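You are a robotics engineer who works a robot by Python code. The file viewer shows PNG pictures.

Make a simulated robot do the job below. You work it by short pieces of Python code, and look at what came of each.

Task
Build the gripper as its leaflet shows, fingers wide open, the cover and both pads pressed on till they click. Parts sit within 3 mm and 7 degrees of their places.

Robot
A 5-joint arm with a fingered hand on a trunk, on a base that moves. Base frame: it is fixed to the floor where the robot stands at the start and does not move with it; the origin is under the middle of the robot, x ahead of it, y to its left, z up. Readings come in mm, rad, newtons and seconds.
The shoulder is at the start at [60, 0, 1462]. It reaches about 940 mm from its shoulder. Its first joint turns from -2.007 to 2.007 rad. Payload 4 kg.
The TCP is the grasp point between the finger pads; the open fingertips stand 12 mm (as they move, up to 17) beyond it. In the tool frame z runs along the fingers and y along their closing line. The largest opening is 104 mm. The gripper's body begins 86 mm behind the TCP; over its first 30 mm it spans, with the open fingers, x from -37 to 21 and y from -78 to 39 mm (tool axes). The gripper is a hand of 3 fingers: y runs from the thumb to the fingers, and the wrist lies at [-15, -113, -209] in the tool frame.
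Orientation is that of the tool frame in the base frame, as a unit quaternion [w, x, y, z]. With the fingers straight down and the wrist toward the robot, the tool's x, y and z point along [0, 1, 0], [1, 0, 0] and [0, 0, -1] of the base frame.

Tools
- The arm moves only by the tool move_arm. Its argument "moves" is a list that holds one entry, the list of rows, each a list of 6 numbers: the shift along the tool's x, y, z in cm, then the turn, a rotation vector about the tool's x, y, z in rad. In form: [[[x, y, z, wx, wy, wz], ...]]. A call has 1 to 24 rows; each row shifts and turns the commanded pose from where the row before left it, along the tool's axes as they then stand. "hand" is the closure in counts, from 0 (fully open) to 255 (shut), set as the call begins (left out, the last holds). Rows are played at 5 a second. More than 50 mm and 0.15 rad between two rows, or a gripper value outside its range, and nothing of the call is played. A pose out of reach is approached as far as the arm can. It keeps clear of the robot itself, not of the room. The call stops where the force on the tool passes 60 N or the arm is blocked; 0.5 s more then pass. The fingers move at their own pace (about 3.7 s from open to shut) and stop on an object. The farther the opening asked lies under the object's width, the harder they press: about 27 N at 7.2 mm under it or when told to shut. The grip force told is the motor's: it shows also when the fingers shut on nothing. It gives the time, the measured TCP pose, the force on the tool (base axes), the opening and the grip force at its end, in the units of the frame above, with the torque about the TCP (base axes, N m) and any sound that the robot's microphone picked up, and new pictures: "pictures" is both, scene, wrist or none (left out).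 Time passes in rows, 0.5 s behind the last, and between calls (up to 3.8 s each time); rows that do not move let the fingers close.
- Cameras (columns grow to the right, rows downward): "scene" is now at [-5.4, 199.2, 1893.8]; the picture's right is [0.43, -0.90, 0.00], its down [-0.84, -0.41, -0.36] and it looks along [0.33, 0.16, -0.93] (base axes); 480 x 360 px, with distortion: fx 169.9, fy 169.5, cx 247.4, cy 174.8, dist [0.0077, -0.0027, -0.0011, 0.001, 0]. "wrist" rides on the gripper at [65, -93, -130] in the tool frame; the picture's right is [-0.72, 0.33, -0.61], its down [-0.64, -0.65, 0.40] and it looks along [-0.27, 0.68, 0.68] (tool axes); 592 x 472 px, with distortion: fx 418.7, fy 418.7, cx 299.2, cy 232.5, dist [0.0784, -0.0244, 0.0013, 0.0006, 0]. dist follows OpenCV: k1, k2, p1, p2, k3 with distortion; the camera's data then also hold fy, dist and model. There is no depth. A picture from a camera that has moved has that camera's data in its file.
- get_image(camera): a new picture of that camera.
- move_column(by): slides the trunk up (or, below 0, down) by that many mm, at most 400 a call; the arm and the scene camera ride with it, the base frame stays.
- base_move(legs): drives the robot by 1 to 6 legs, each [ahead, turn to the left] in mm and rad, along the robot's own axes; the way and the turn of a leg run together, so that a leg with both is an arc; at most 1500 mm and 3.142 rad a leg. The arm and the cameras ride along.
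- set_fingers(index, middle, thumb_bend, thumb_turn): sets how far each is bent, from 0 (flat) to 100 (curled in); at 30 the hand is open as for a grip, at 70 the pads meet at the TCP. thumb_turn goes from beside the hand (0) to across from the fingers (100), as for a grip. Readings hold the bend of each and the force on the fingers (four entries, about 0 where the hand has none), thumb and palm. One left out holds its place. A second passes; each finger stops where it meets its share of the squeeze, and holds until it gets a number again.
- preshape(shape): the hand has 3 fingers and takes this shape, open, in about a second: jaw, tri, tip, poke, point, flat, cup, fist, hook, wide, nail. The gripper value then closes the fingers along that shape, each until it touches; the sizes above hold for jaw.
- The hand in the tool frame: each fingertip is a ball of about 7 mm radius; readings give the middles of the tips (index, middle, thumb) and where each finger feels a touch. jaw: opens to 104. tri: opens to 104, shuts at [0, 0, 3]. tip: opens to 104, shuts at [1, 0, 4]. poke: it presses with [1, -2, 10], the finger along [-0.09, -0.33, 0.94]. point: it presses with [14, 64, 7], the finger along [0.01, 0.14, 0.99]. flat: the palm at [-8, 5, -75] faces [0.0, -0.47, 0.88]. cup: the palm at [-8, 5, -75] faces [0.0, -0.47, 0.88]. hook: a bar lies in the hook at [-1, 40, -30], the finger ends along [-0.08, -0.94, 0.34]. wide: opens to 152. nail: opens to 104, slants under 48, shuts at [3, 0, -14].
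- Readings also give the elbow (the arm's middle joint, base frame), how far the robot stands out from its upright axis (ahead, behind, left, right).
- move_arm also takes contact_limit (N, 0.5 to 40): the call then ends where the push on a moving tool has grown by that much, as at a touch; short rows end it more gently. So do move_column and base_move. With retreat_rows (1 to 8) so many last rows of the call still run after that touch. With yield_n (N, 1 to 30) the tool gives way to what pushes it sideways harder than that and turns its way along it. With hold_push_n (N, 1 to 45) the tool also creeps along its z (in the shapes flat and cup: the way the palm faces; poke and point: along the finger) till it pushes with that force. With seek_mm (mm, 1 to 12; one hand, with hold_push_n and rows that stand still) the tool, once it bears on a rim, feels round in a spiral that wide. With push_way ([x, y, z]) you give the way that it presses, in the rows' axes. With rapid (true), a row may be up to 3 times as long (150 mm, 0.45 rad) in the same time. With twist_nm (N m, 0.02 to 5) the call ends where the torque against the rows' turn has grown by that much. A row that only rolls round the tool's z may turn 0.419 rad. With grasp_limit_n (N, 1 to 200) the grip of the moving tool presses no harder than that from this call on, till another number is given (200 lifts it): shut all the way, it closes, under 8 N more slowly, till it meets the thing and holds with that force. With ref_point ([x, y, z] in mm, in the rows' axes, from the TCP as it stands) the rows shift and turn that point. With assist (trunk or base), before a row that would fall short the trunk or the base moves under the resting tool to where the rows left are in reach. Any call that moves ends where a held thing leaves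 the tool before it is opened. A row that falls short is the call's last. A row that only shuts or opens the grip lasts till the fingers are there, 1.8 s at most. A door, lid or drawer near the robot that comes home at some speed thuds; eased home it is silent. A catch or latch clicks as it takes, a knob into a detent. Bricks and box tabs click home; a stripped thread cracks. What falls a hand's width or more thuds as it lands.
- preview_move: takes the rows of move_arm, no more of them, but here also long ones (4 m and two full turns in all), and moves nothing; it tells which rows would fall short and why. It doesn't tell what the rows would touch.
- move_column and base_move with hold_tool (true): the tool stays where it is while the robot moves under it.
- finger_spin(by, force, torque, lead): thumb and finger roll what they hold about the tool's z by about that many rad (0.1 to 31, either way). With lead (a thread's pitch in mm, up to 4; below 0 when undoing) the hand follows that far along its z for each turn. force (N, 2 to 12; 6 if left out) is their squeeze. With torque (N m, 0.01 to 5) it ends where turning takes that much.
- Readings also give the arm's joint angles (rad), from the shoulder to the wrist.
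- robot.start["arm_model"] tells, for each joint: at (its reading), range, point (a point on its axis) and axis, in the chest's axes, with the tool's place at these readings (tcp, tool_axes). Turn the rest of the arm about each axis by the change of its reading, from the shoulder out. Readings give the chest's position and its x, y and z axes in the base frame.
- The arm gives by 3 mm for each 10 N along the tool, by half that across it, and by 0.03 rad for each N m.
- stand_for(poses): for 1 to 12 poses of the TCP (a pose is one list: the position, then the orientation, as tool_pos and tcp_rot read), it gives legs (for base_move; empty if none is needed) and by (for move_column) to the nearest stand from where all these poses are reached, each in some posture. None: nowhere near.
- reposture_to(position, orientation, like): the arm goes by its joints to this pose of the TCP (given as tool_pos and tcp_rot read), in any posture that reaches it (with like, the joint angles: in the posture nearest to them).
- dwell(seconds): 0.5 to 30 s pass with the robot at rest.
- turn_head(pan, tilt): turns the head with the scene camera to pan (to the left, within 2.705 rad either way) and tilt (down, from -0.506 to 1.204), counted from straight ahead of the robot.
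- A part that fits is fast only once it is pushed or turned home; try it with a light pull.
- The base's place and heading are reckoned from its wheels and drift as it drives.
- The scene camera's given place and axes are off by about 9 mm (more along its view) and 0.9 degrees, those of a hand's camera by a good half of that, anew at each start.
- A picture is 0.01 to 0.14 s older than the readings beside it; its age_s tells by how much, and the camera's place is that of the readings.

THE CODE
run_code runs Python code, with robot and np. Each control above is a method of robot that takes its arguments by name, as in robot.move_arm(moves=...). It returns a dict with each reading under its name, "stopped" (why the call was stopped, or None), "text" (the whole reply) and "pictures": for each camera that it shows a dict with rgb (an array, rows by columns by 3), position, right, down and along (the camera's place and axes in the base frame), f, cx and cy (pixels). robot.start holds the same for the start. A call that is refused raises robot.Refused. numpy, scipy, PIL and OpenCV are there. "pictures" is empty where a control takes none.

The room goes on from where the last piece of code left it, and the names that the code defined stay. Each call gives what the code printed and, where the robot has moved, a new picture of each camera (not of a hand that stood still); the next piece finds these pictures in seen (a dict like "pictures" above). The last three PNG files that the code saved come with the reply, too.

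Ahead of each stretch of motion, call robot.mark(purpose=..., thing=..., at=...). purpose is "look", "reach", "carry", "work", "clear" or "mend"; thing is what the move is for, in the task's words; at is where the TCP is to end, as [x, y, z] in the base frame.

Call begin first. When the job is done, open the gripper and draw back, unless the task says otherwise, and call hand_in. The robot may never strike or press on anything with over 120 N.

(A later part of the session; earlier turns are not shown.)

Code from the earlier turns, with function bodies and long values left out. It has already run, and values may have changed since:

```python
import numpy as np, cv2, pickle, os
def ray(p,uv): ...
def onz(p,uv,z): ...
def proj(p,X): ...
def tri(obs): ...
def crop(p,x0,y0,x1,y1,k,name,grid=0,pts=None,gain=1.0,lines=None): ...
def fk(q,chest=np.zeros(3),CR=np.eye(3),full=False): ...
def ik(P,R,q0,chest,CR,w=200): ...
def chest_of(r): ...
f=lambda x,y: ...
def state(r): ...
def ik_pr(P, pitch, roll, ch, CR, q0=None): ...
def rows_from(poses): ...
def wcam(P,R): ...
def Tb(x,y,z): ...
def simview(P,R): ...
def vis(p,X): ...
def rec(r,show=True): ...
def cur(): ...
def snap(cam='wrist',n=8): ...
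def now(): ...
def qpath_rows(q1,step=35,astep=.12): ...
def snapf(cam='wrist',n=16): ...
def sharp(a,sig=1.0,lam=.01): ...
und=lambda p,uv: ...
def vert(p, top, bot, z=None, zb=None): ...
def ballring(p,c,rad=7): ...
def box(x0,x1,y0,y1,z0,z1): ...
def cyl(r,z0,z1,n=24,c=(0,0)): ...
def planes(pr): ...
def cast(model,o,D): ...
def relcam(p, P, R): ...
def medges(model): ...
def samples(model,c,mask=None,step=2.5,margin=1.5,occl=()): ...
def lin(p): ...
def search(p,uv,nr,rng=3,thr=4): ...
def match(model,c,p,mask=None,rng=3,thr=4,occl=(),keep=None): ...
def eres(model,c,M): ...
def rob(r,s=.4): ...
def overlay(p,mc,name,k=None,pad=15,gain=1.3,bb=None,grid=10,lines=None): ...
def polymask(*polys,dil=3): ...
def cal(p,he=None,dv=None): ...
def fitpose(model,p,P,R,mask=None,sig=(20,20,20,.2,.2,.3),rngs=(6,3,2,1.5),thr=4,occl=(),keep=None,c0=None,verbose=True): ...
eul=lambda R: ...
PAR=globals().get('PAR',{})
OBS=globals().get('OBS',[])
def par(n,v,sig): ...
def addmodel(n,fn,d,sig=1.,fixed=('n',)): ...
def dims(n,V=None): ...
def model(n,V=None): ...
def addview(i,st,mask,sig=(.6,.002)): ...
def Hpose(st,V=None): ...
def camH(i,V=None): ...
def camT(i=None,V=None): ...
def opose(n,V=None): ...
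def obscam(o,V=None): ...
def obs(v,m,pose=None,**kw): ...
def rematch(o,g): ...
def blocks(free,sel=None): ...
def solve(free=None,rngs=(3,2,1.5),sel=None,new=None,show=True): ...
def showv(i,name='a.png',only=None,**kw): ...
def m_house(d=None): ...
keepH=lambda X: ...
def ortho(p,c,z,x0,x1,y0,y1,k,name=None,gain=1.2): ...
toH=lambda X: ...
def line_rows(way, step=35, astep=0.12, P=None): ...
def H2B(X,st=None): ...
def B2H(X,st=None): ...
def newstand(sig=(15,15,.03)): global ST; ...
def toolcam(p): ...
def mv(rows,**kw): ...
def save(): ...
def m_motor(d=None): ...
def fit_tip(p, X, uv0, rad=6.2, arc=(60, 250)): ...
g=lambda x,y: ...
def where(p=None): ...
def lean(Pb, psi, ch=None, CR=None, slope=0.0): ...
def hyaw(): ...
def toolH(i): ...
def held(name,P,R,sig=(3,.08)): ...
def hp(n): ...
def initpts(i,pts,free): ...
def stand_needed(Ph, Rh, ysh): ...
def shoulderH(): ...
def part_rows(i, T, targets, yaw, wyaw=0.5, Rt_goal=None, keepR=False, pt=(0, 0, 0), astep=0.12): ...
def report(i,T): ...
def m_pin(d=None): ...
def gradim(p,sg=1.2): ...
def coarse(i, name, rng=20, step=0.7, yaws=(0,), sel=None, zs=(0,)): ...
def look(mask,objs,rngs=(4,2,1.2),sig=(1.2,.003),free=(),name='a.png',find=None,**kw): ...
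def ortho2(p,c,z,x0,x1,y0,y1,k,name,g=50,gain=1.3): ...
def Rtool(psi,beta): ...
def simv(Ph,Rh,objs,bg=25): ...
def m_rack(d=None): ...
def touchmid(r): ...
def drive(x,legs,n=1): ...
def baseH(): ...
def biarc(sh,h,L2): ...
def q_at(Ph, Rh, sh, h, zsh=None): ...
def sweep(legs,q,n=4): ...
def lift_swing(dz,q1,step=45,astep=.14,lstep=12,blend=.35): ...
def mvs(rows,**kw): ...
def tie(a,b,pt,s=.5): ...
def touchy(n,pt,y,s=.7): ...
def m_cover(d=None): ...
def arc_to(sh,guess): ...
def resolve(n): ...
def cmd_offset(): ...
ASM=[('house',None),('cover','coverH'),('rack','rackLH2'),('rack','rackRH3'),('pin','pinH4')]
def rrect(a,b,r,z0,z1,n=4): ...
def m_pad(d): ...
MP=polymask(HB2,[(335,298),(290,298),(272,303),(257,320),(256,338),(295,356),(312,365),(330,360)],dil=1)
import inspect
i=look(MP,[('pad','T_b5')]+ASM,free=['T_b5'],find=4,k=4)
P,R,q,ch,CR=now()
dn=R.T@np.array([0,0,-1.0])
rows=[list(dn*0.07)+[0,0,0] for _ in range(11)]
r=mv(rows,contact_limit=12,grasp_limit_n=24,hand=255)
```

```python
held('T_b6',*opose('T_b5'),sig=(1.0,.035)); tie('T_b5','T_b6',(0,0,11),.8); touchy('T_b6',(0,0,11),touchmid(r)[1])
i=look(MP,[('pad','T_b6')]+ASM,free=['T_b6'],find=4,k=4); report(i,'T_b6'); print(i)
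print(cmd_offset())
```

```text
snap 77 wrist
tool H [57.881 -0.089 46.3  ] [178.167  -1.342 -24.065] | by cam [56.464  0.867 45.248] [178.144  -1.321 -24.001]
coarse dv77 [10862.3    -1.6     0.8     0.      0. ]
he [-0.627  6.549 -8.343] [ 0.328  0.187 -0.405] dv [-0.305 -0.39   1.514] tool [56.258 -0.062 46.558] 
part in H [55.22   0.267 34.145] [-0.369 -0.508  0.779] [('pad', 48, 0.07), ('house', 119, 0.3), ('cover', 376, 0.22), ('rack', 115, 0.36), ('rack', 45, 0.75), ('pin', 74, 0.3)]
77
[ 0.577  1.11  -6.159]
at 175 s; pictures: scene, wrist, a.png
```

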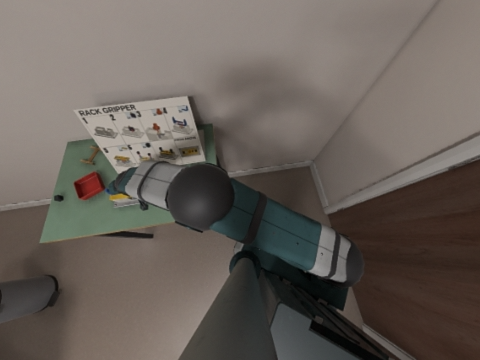

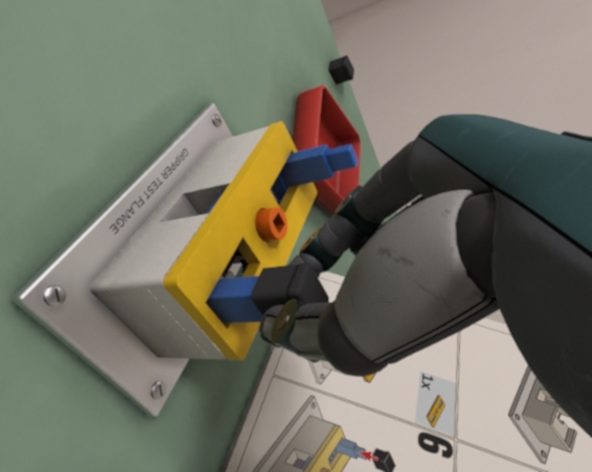

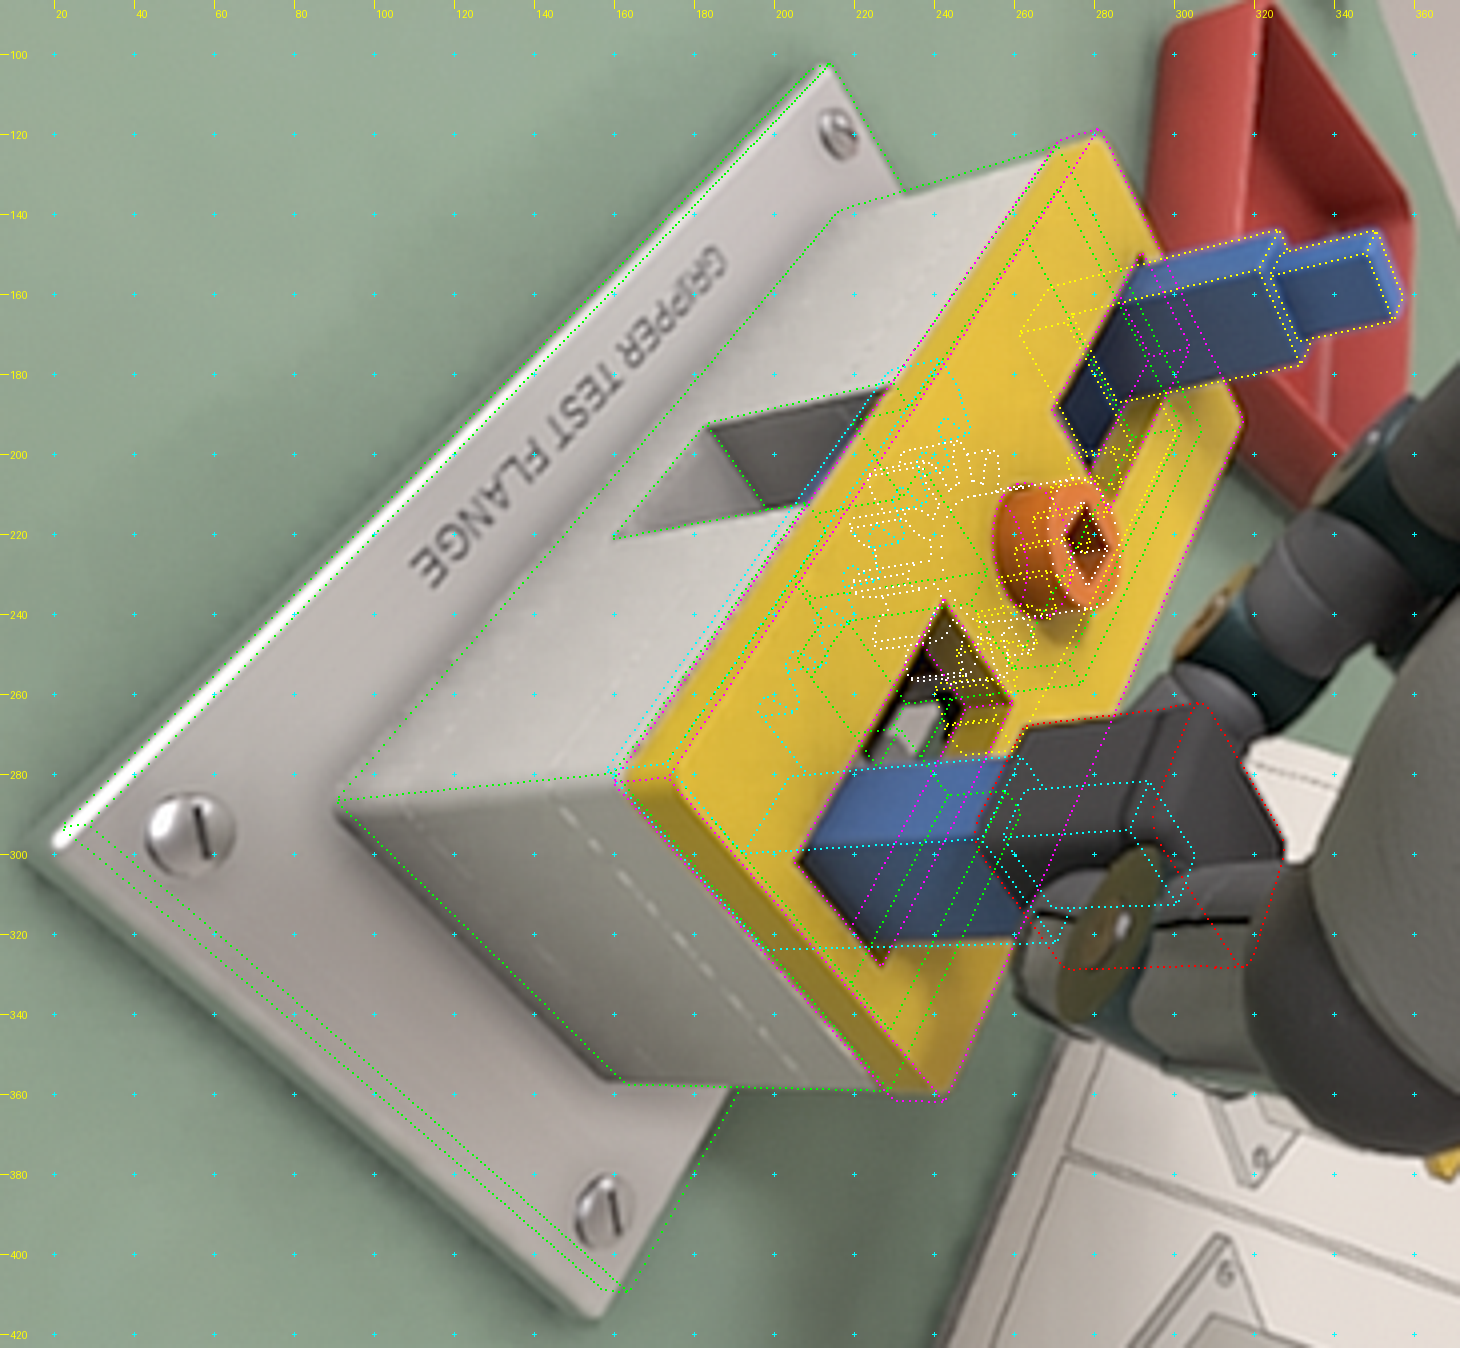

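```python
P,R,q,ch,CR=now()
off=cmd_offset()
ex=H2B(np.array([1.,0,0]))-H2B(np.array([0.,0,0])); ey=H2B(np.array([0,1.,0]))-H2B(np.array([0.,0,0]))
print('offset in H',off@ex,off@ey,off[2])
d1=-off+ex*0.6
d2=np.array([0,0,2.6])+ex*0.6
rows=[list(R.T@d1/40)+[0,0,0] for _ in range(4)]+[list(R.T@d2/30)+[0,0,0] for _ in range(3)]+[[0]*6]*2
r=mv(rows)
print([l for l in r['text'].split('\n') if 'heard' in l or 'stop' in l or 'force' in l])
held('T_b7',*opose('T_b6'),sig=(1.0,.035)); tie('T_b6','T_b7',(0,0,11),.8); touchy('T_b7',(0,0,11),touchmid(r)[1])
par('rackRH4',PAR['rackRH3'].copy(),[1.5,.3,.3,.01]); par('rackLH3',PAR['rackLH2'].copy(),[1.5,.3,.3,.01]); par('pinH5',PAR['pinH4'].copy(),[.3,.3,.3,.1])
ASM=[('house',None),('cover','coverH'),('rack','rackLH3'),('rack','rackRH4'),('pin','pinH5')]
i=look(MP,[('pad','T_b7')]+ASM,free=['T_b7','rackRH4','rackLH3','pinH5'],find=4,k=4); report(i,'T_b7'); print(i)
for n in ['rackRH4','rackLH3','pinH5']: print(n,np.round(PAR[n],3))
f=np.array(r['ft_force']); print('force H',f@ex,f@ey,f[2])
```

```text
offset in H -0.5031180682759117 1.1455081892594752 -6.158796020726602
{'stopped': None, 't': 176.8, 'tool_pos': [594.7, 164.5, 903.8], 'tcp_rot': [0.194, -0.31, 0.928, 0.076], 'ft_force': [0.7, -0.1, -0.8], 'wrist_torque': [0.02, -0.01, 0.0], 'grip_width': 15.6, 'grasp_force': 24.2, 'bend': [65.0, 100.0, 65.0, 100.0], 'finger forces': [20.8, 0.0, 0.0, 0.1, 20.7, 0.1], 'fingertips': [[1.3, 13.8, 3.4], [-7.8, -2.4, -59.6], [0.8, -13.8, 1.8]], 'joint angles': [-1.681, 0.852, 0.0, 1.461, 0.0, 0.058, -0.623], 'robot x, y, heading': [636.0, -533.7, 0.054], 'chest position': [640.6, -533.0, 1116.0]}
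extra {'mean force': [0.2, 0.41, -0.35], 'touch': [[0.9, 10.7, 2.8], None, [0.5, -7.6, 2.2]], "joints allow a turn about the tool's z of": [0.0, 0.0], 'heard': 'pop'}
['ft_force: [0.7, -0.1, -0.8]', 'mean force: [0.2, 0.41, -0.35]', 'grasp_force: 24.2', 'finger forces: [20.8, 0.0, 0.0, 0.1, 20.7, 0.1]', 'heard: pop']
snap 78 wrist
tool H [59.984 -1.782 48.8  ] [178.356  -1.19  -24.016] | by cam [59.481 -0.235 48.605] [178.302  -1.066 -23.991]
coarse dv78 [10968.21    -2.4      0.8      0.       0.  ]
he [-0.627  6.549 -8.343] [ 0.328  0.187 -0.405] dv [-0.994 -0.101  1.749] tool [58.531 -1.569 50.188] 
part in H [57.437 -2.176 36.654] [-1.241 -0.477  1.021] [('pad', 49, 0.14), ('house', 111, 0.35), ('cover', 374, 0.22), ('rack', 108, 0.37), ('rack', 53, 0.27), ('pin', 73, 0.23)]
78
rackRH4 [56.06   0.027 -9.965  3.147]
rackLH3 [-55.685   0.205  -9.837  -0.011]
pinH5 [ 0.785  0.401 -9.819 -0.033]
force H 0.516899907477665 0.4825085342763941 -0.8
at 177 s; pictures: scene, wrist, a.png
```

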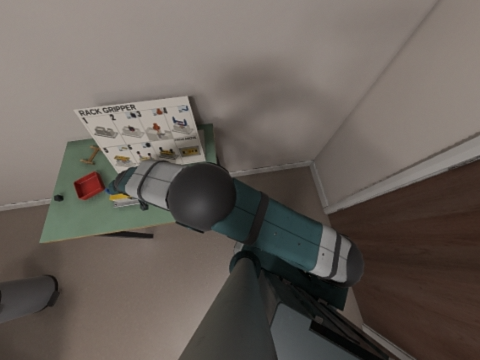

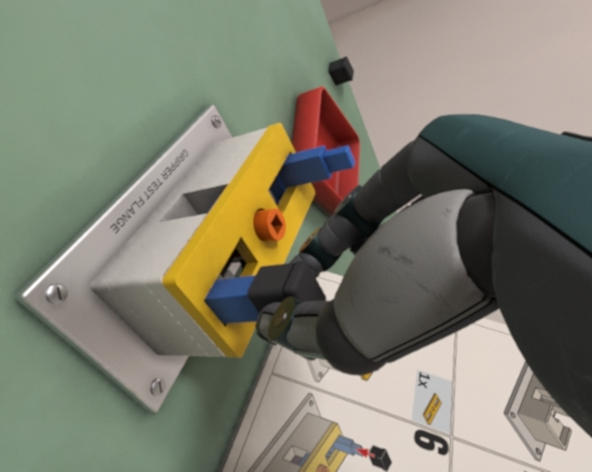

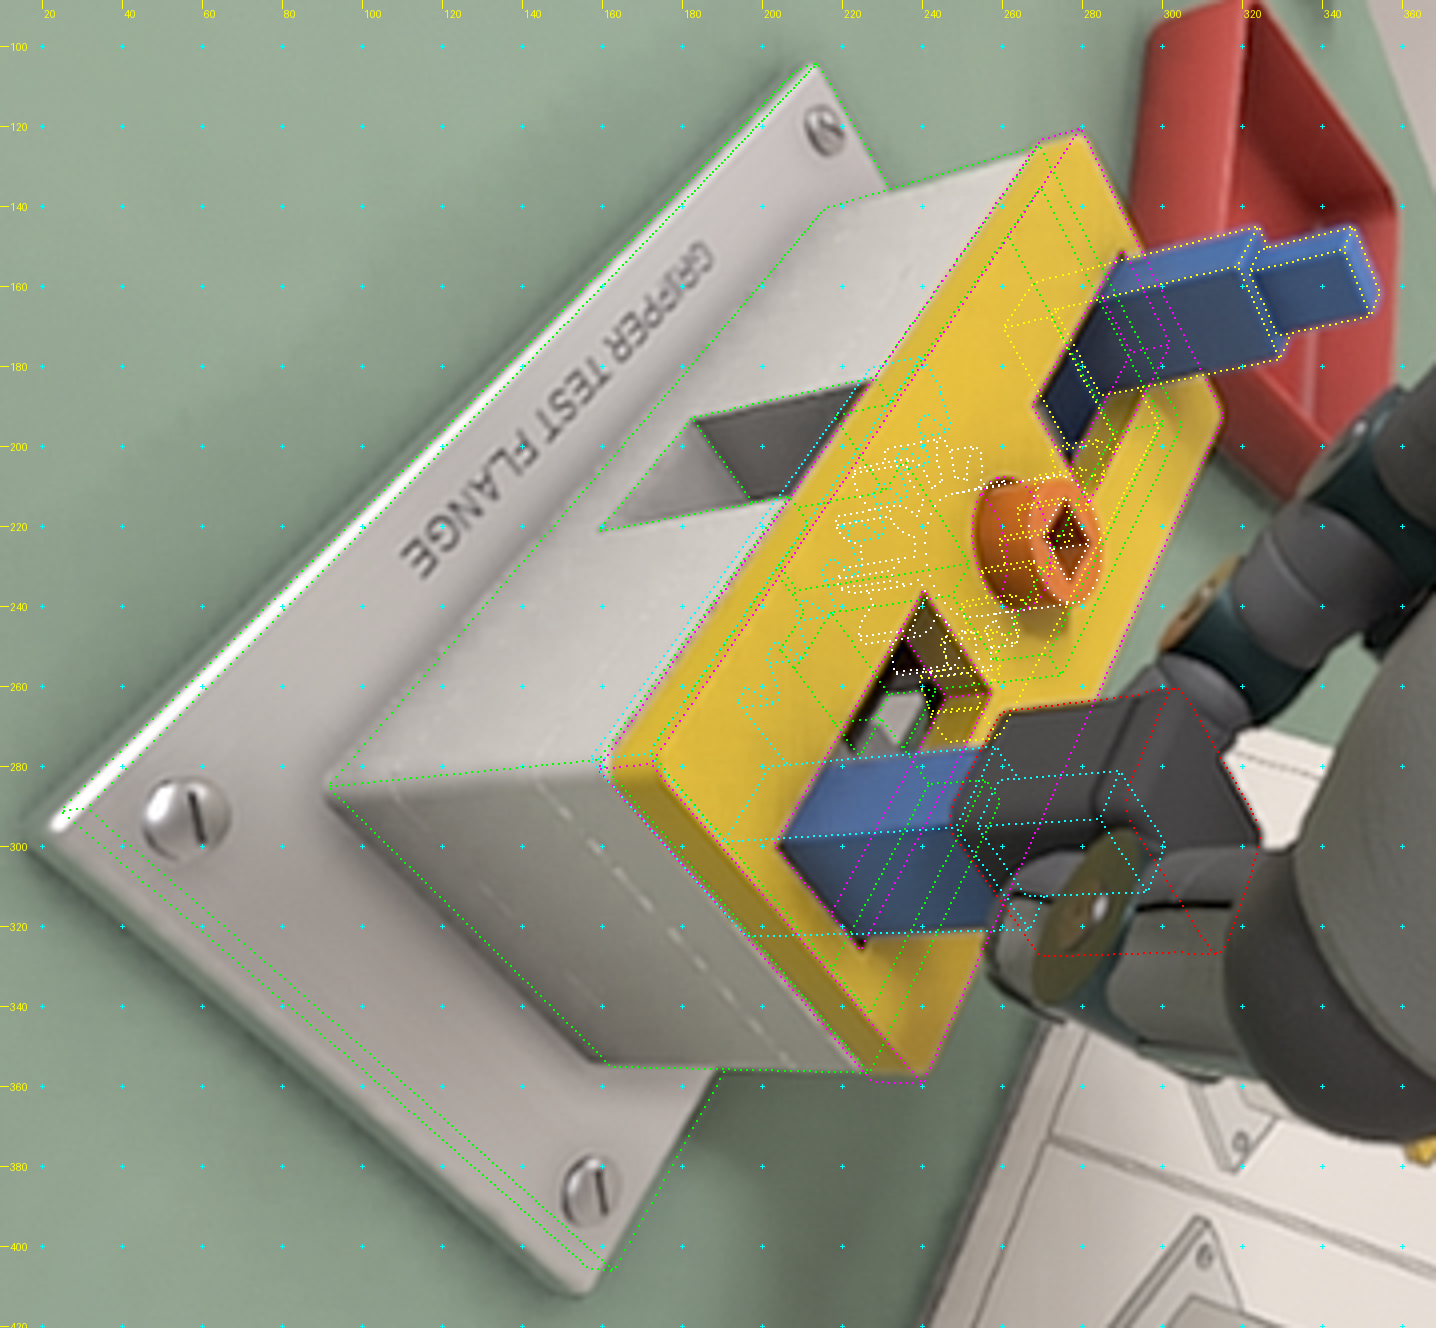

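```python
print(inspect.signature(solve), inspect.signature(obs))
# cover check with a free 6-dof pose is not needed if residuals are small; print residuals
for o in OBS:
    if o['v'] in (76,77,78) and o['m']=='cover':
        e=eres(model(o['m']),obscam(o),o['M']); print(o['v'],len(e),np.median(np.abs(e)).round(2),np.percentile(np.abs(e),90).round(2))
P,R,q,ch,CR=now()
print(cmd_offset())
rows=part_rows(78,'T_b7',[((56.5,-0.8,42),4),((56.3,-0.6,51),5)],0.0,wyaw=0.0,keepR=True)
print(np.round(rows,3))
```

```text
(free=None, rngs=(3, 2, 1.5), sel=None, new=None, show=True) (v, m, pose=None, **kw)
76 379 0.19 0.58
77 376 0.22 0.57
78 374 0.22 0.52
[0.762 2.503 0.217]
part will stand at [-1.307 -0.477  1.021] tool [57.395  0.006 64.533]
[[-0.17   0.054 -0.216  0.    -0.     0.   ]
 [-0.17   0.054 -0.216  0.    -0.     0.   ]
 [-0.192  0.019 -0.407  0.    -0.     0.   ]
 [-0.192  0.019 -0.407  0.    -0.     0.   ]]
at 177 s; pictures: scene, wrist
```

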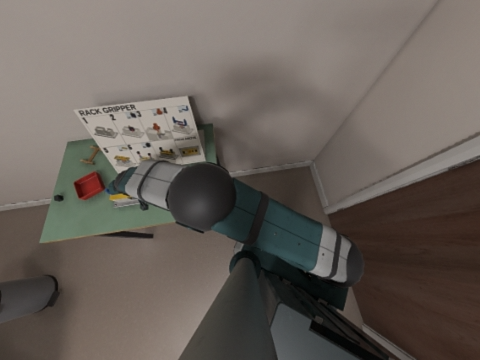

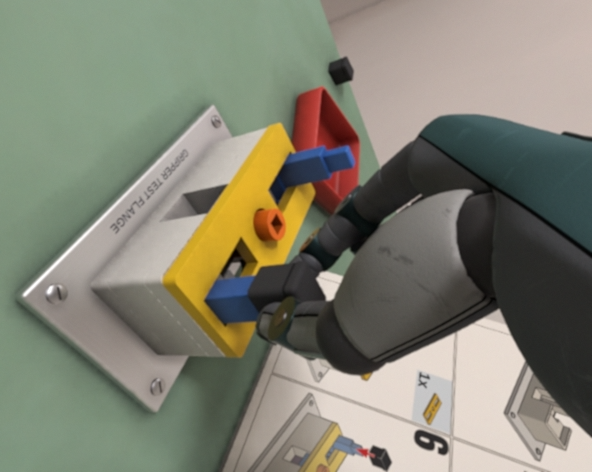

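```python
P,R,q,ch,CR=now()
robot.mark(purpose='work',thing='pad',at=[float(x) for x in P-1.6*ex+1.25*ey+np.array([0,0,-3])])
def drows(dH,n):
    d=ex*dH[0]+ey*dH[1]+np.array([0,0,dH[2]])
    return [list(R.T@d/10/n)+[0,0,0] for _ in range(n)]
rows=drows((-1.6,1.25,5),2)+drows((0,0,9.5),2)+drows((0,0,-15.0),8)
r=mv(rows,contact_limit=3)
print([l for l in r['text'].split('\n') if 'heard' in l or 'stop' in l or 'force' in l])
held('T_b8',*opose('T_b7'),sig=(1.0,.035)); tie('T_b7','T_b8',(0,0,11),.8); touchy('T_b8',(0,0,11),touchmid(r)[1])
i=look(MP,[('pad','T_b8')]+ASM,free=['T_b8'],find=4,k=4); report(i,'T_b8'); print(i)
print(cmd_offset())
```

```text
{'stopped': "stopped in row 7: the force on the tool changed by as much as was asked; the commanded pose now lies on the row's line, as far along as the tool got", 't': 178.7, 'tool_pos': [595.9, 167.4, 916.6], 'tcp_rot': [0.194, -0.309, 0.928, 0.075], 'ft_force': [-0.6, 0.9, 1.4], 'wrist_torque': [0.01, 0.0, 0.02], 'grip_width': 14.7, 'grasp_force': 24.0, 'bend': [65.0, 100.0, 65.0, 100.0], 'finger forces': [20.8, 0.0, 0.1, 0.0, 21.0, 0.1], 'fingertips': [[0.1, 13.1, 2.7], [-7.8, -2.4, -59.6], [2.1, -13.1, 2.3]], 'joint angles': [-1.679, 0.836, 0.0, 1.449, 0.0, 0.086, -0.623], 'robot x, y, heading': [636.0, -533.7, 0.054], 'chest position': [640.6, -533.1, 1116.0]}
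extra {'touch': [[1.6, 9.9, 3.2], None, [1.6, -8.2, 3.3]], "joints allow a turn about the tool's z of": [0.0, 0.0], 'stopped in row 7': "the force on the tool changed by as much as was asked; the commanded pose now lies on the row's line, as far along as the tool got"}
['ft_force: [-0.6, 0.9, 1.4]', 'grasp_force: 24.0', 'finger forces: [20.8, 0.0, 0.1, 0.0, 21.0, 0.1]', "stopped in row 7: the force on the tool changed by as much as was asked; the commanded pose now lies on the row's line, as far along as the tool got"]
snap 79 wrist
tool H [58.478  0.971 61.6  ] [178.227  -1.106 -23.986] | by cam [56.973  2.022 61.764] [178.182  -1.076 -23.91 ]
coarse dv79 [11137.4    -1.6    -0.      0.      0. ]
he [-0.627  6.549 -8.343] [ 0.328  0.187 -0.405] dv [-0.803 -0.785  0.84 ] tool [56.46   0.385 62.643] 
part in H [55.213 -0.464 49.088] [-3.141  1.131 -1.236] [('pad', 47, 0.2), ('house', 113, 0.32), ('cover', 383, 0.21), ('rack', 106, 0.4), ('rack', 28, 0.28), ('pin', 68, 0.26)]
79
[-0.042  1.271  0.365]
at 179 s; pictures: scene, wrist, a.png
```

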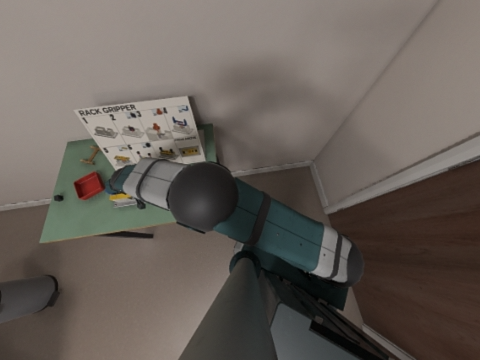

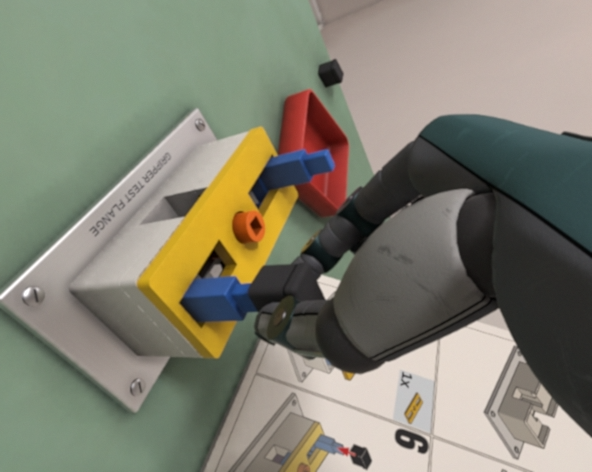

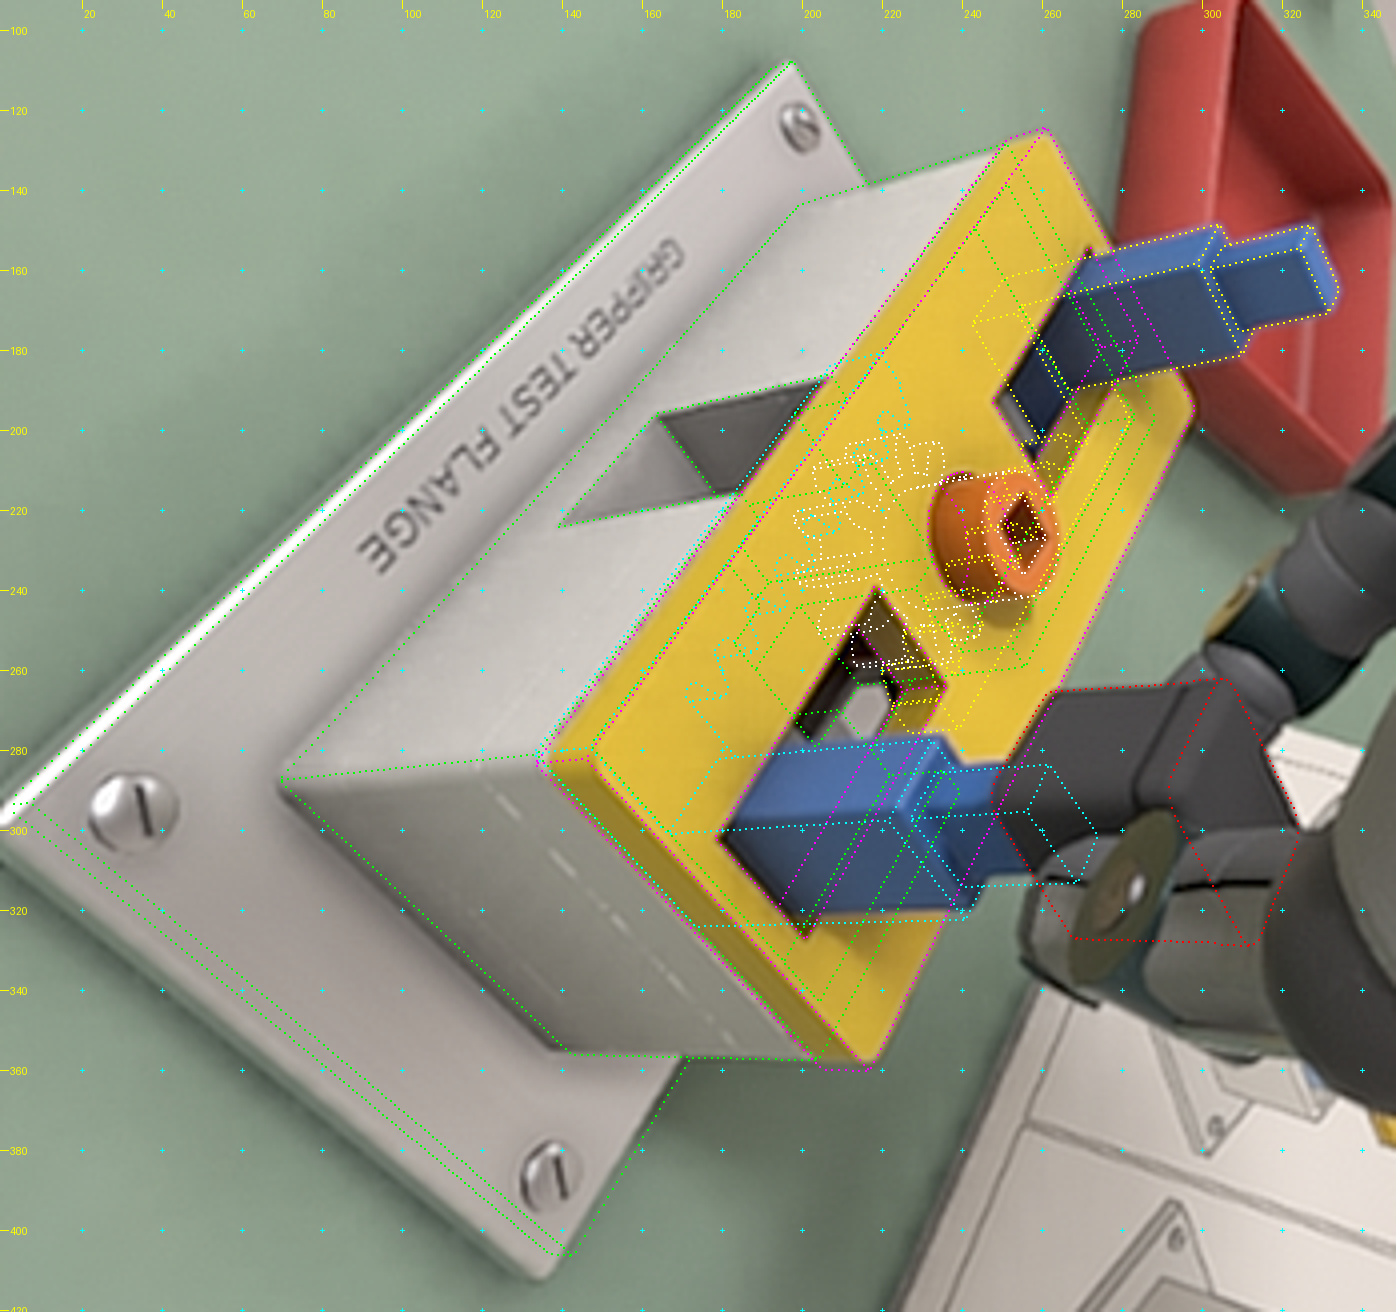

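```python
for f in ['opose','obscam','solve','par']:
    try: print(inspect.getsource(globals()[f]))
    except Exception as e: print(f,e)
def repose(i,old,new,sig):
    par(new,PAR[old].copy(),sig)
    for o in OBS:
        if o['v']==i and o['pose']==old: o['pose']=new
    return [o for o in OBS if o['v']==i]
os_=repose(79,'rackRH4','rackRH5',[2,.5,.3,.02])
repose(79,'rackLH3','rackLH4',[2,.3,.3,.01]); repose(79,'pinH5','pinH6',[.3,.3,.3,.1])
solve(free=['dv79','T_b8','rackRH5','rackLH4','pinH6'],rngs=(4,3,2,1.2),new=os_,sel=os_,show=False)
for n in ['rackRH5','rackLH4','pinH6']: print(n,np.round(PAR[n],3))
report(79,'T_b8'); showv(79,name='a.png',k=5,bb=(150,200,340,360))
```

```text
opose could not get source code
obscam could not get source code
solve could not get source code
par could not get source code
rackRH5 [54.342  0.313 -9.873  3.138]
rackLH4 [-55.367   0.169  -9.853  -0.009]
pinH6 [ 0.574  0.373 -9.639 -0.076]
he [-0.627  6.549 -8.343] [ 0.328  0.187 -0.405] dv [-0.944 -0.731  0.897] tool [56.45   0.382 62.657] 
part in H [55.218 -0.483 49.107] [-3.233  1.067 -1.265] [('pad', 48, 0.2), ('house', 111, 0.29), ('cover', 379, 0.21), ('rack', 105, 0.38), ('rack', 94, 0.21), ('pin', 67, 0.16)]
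at 179 s; pictures: a.png
```

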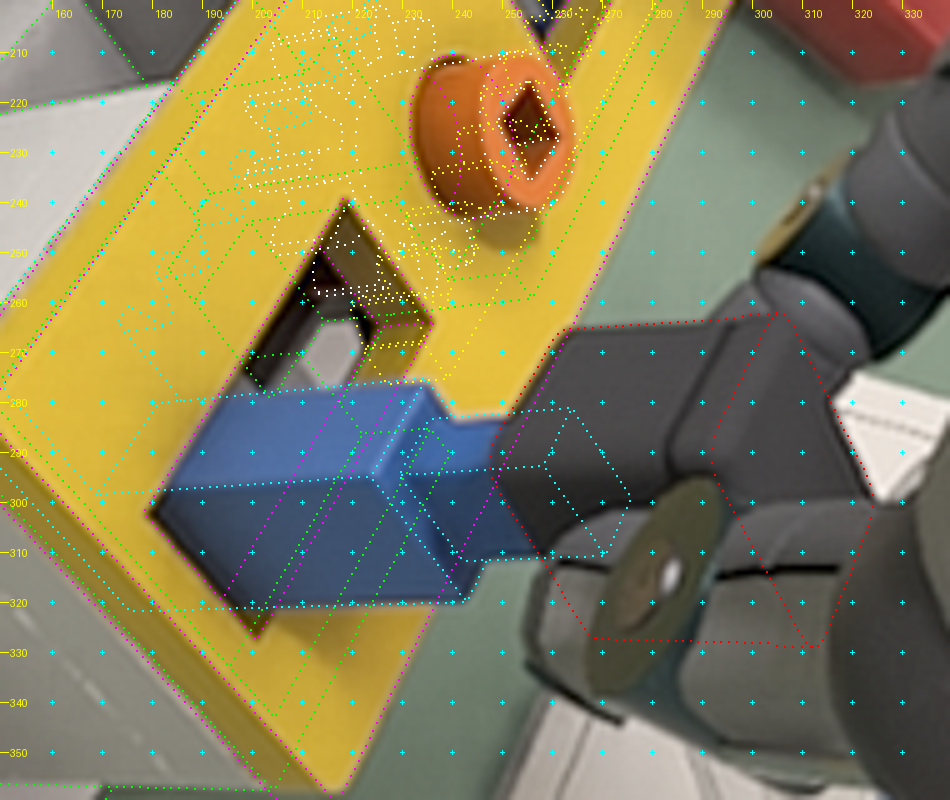

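```python
ASM=[('house',None),('cover','coverH'),('rack','rackLH4'),('rack','rackRH5'),('pin','pinH6')]
P,R,q,ch,CR=now()
rows=drows((0,0,1.3),1)+drows((-0.9,0.65,0),1)+drows((0,0,-6),5)+drows((1.3,0,-8.6),6)
r=mv(rows,contact_limit=3.0)
print([l for l in r['text'].split('\n') if 'heard' in l or 'stop' in l or 'force' in l])
def step(new,prev,r,s=(1.0,.035)):
    global ASM
    held(new,*opose(prev),sig=s); tie(prev,new,(0,0,11),.8); touchy(new,(0,0,11),touchmid(r)[1])
    nm=[]
    A2=ASM[:2]
    for (m,p),sg in zip(ASM[2:5],([2,.3,.3,.01],[2,.3,.3,.01],[.3,.3,.3,.1])):
        n=p.split('@')[0]+'@'+new[2:]; par(n,PAR[p].copy(),sg); nm.append(n); A2.append((m,n))
    ASM=A2+ASM[5:]
    i=look(MP,[('pad',new)]+ASM,free=[new]+nm,find=4,k=4); report(i,new)
    for n in nm: print(n,np.round(PAR[n][:3],2),np.degrees(PAR[n][3]).round(1))
    return i
i=step('T_b9','T_b8',r); print(i)
```

```text
{'stopped': None, 't': 181.8, 'tool_pos': [596.5, 168.7, 903.7], 'tcp_rot': [0.194, -0.309, 0.928, 0.075], 'ft_force': [-0.6, 0.5, -0.1], 'wrist_torque': [-0.01, 0.02, 0.03], 'grip_width': 14.8, 'grasp_force': 24.1, 'bend': [65.0, 100.0, 65.0, 100.0], 'finger forces': [21.7, 0.0, 0.1, 0.0, 21.6, 0.0], 'fingertips': [[0.1, 14.1, 3.1], [-7.8, -2.4, -59.6], [1.1, -12.5, 1.4]], 'joint angles': [-1.679, 0.857, 0.0, 1.449, 0.0, 0.065, -0.625], 'robot x, y, heading': [636.0, -533.7, 0.054], 'chest position': [640.6, -533.0, 1116.0]}
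extra {'touch': [[-0.1, 9.8, 3.5], None, [-0.5, -7.5, 1.4]], "joints allow a turn about the tool's z of": [0.0, 0.0]}
['ft_force: [-0.6, 0.5, -0.1]', 'grasp_force: 24.1', 'finger forces: [21.7, 0.0, 0.1, 0.0, 21.6, 0.0]']
snap 80 wrist
tool H [57.842  2.254 48.7  ] [178.227  -1.106 -23.986] | by cam [56.903  0.962 49.553] [178.138  -1.128 -23.964]
coarse dv80 [11133.97    -0.8      0.8      0.       0.  ]
he [-0.627  6.549 -8.343] [ 0.328  0.187 -0.405] dv [-0.324 -0.101  1.059] tool [56.741  0.424 50.38 ] 
part in H [55.775  0.276 37.216] [-2.645  0.336 -0.169] [('pad', 48, 0.08), ('house', 116, 0.23), ('cover', 391, 0.2), ('rack', 114, 0.4), ('rack', 47, 0.16), ('pin', 70, 0.17)]
rackLH4@b9 [-55.32   0.13  -9.82] -0.2
rackRH5@b9 [55.32  0.39 -9.87] 180.0
pinH6@b9 [ 0.48  0.31 -9.62] -5.0
80
at 182 s; pictures: scene, wrist, a.png
```

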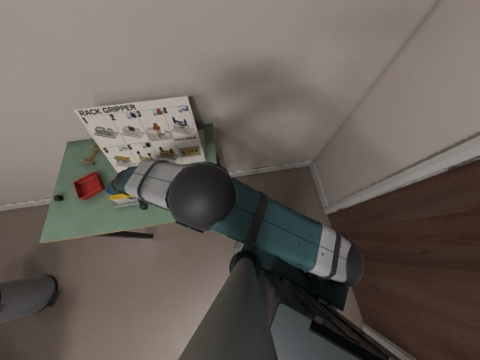

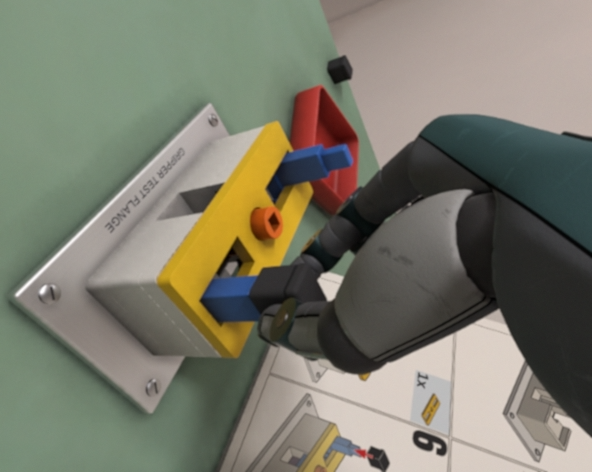

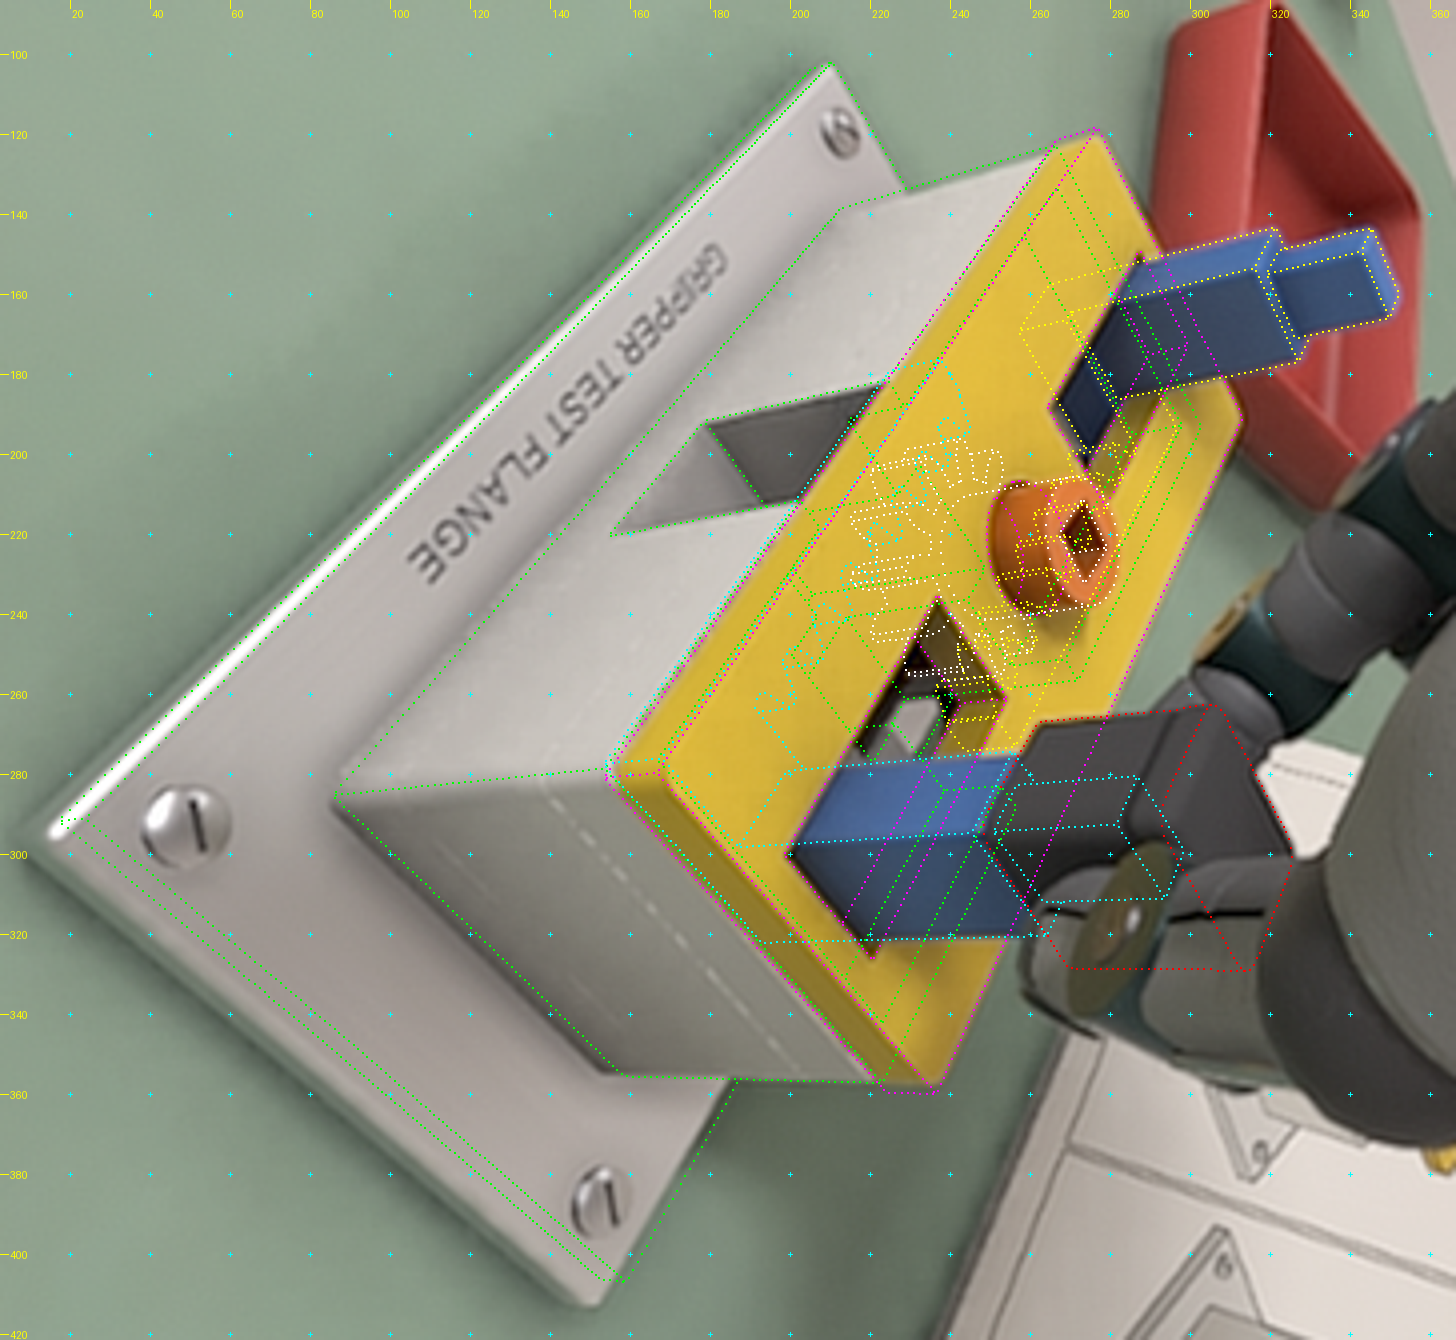

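```python
P,R,q,ch,CR=now()
rows=drows((0.5,0,-2.5),3)+drows((0,0,-9.5),11)+[[0]*6]*2
r=mv(rows,contact_limit=19)
print([l for l in r['text'].split('\n') if 'heard' in l or 'stop' in l or 'force' in l])
i=step('T_b10','T_b9',r); print(i)
```

```text
{'stopped': None, 't': 185.2, 'tool_pos': [595.8, 168.9, 900.2], 'tcp_rot': [0.194, -0.307, 0.928, 0.079], 'ft_force': [2.1, -1.3, 15.7], 'wrist_torque': [0.0, 0.04, 0.02], 'grip_width': 15.2, 'grasp_force': 23.8, 'bend': [65.0, 100.0, 65.0, 100.0], 'finger forces': [21.9, 0.0, 0.0, 0.0, 23.9, 0.1], 'fingertips': [[0.3, 12.8, 2.7], [-7.8, -2.4, -59.6], [-1.0, -13.4, 1.9]], 'joint angles': [-1.679, 0.869, 0.0, 1.449, 0.0, 0.045, -0.623], 'robot x, y, heading': [636.0, -533.7, 0.054], 'chest position': [641.4, -533.1, 1116.3]}
extra {'mean force': [1.32, -1.85, 15.19], 'touch': [[0.1, 10.1, 3.4], None, [-0.9, -9.4, 2.4]], "joints allow a turn about the tool's z of": [0.0, 0.0], 'heard': 'snap'}
['ft_force: [2.1, -1.3, 15.7]', 'mean force: [1.32, -1.85, 15.19]', 'grasp_force: 23.8', 'finger forces: [21.9, 0.0, 0.0, 0.0, 23.9, 0.1]', 'heard: snap']
snap 81 wrist
tool H [57.247  1.834 45.2  ] [178.107  -1.577 -24.142] | by cam [55.852  2.181 43.427] [178.176  -1.566 -24.191]
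coarse dv81 [10973.56    -0.8      0.8      0.       0.  ]
he [-0.627  6.549 -8.343] [ 0.328  0.187 -0.405] dv [-0.62  -1.526  2.481] tool [56.55   0.553 45.785] 
part in H [55.694  1.366 34.084] [-0.801  0.266  0.905] [('pad', 42, 0.18), ('house', 121, 0.27), ('cover', 389, 0.22), ('rack', 106, 0.37), ('rack', 55, 0.2), ('pin', 70, 0.19)]
rackLH4@b10 [-55.64   0.19  -9.77] 0.2
rackRH5@b10 [56.27  0.39 -9.91] 180.5
pinH6@b10 [ 0.47  0.26 -9.68] -5.1
81
at 185 s; pictures: scene, wrist, a.png
```

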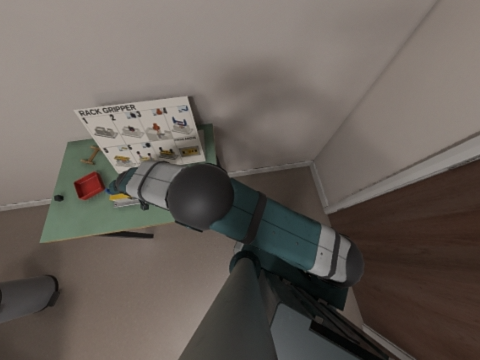

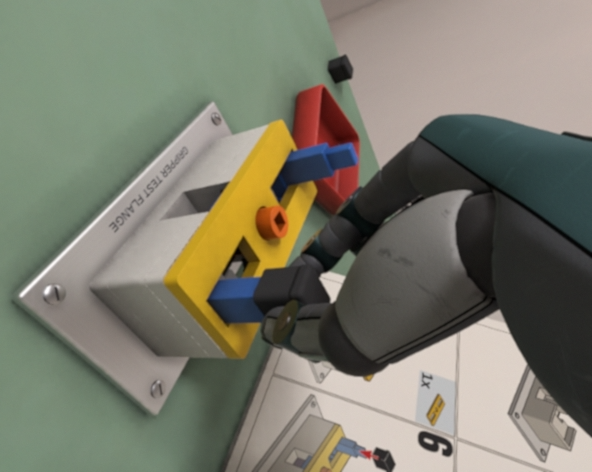

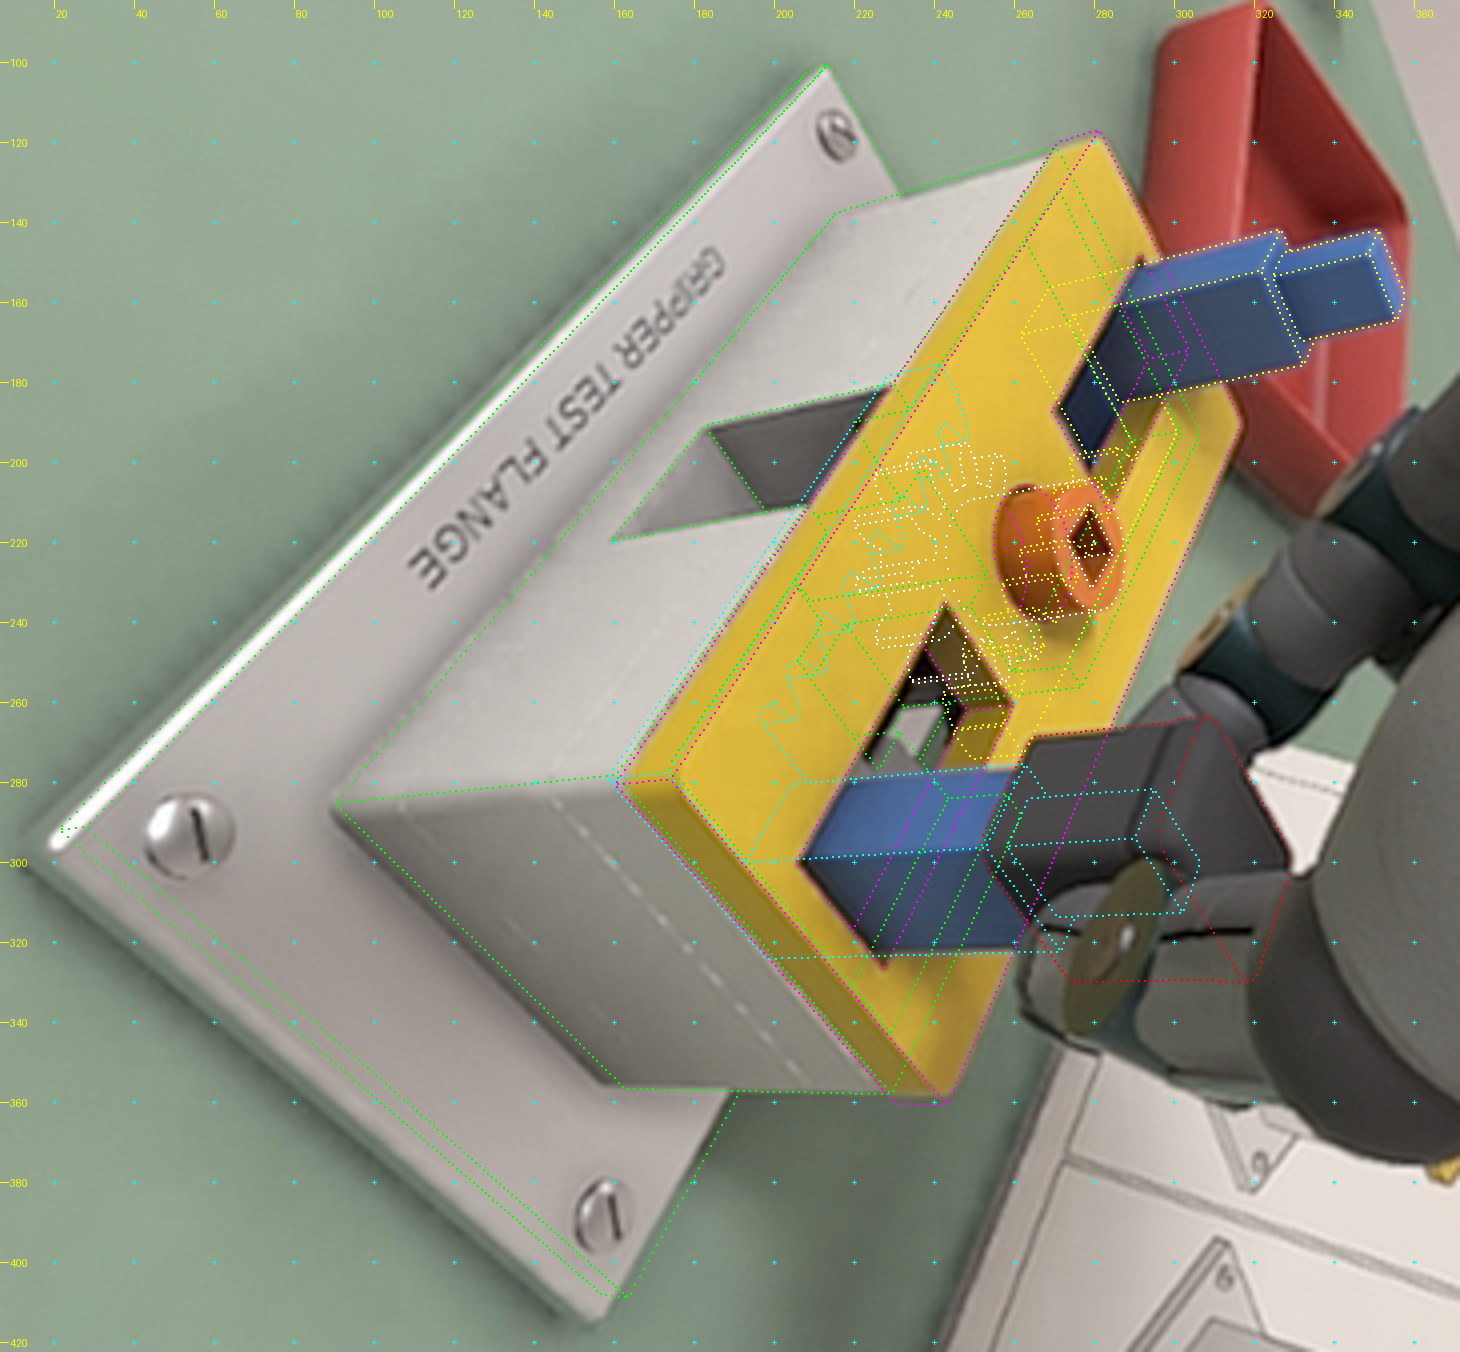

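```python
P,R,q,ch,CR=now()
rows=drows((0,0,8.0),4)+drows((0,0,2.0),3)+[[0]*6]*3
r=mv(rows)
print([l for l in r['text'].split('\n') if 'heard' in l or 'stop' in l or 'force' in l])
i=step('T_b11','T_b10',r); print(i)
```

```text
{'stopped': None, 't': 187.3, 'tool_pos': [596.5, 169.3, 901.5], 'tcp_rot': [0.194, -0.309, 0.928, 0.074], 'ft_force': [-0.4, -0.4, 2.0], 'wrist_torque': [0.01, 0.01, 0.06], 'grip_width': 15.3, 'grasp_force': 24.3, 'bend': [65.0, 100.0, 65.0, 100.0], 'finger forces': [21.4, 0.1, 0.1, 0.0, 21.3, 0.1], 'fingertips': [[0.3, 12.8, 2.7], [-7.8, -2.4, -59.6], [-0.2, -13.8, 1.6]], 'joint angles': [-1.679, 0.864, 0.0, 1.447, 0.0, 0.059, -0.625], 'robot x, y, heading': [636.0, -533.7, 0.054], 'chest position': [641.0, -533.1, 1115.4]}
extra {'mean force': [-0.32, -0.33, 1.05], 'touch': [[-0.2, 9.9, 3.1], None, [0.5, -8.5, 2.4]], "joints allow a turn about the tool's z of": [0.0, 0.0]}
['ft_force: [-0.4, -0.4, 2.0]', 'mean force: [-0.32, -0.33, 1.05]', 'grasp_force: 24.3', 'finger forces: [21.4, 0.1, 0.1, 0.0, 21.3, 0.1]']
snap 82 wrist
tool H [57.375  2.63  46.5  ] [178.204  -1.    -23.951] | by cam [57.049  2.025 46.43 ] [178.23   -1.162 -24.025]
coarse dv82 [10995.92    -1.6     -0.       0.       0.  ]
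he [-0.627  6.549 -8.343] [ 0.328  0.187 -0.405] dv [-1.117 -0.563  1.242] tool [56.573  0.426 47.443] 
part in H [55.966  0.291 34.63 ] [-1.174 -0.033  0.608] [('pad', 48, 0.14), ('house', 117, 0.33), ('cover', 389, 0.23), ('rack', 105, 0.31), ('rack', 45, 0.1), ('pin', 71, 0.15)]
rackLH4@b11 [-55.85   0.23  -9.75] 0.6
rackRH5@b11 [55.31  0.38 -9.91] 180.2
pinH6@b11 [ 0.42  0.3  -9.59] -3.8
82
at 187 s; pictures: scene, wrist, a.png
```

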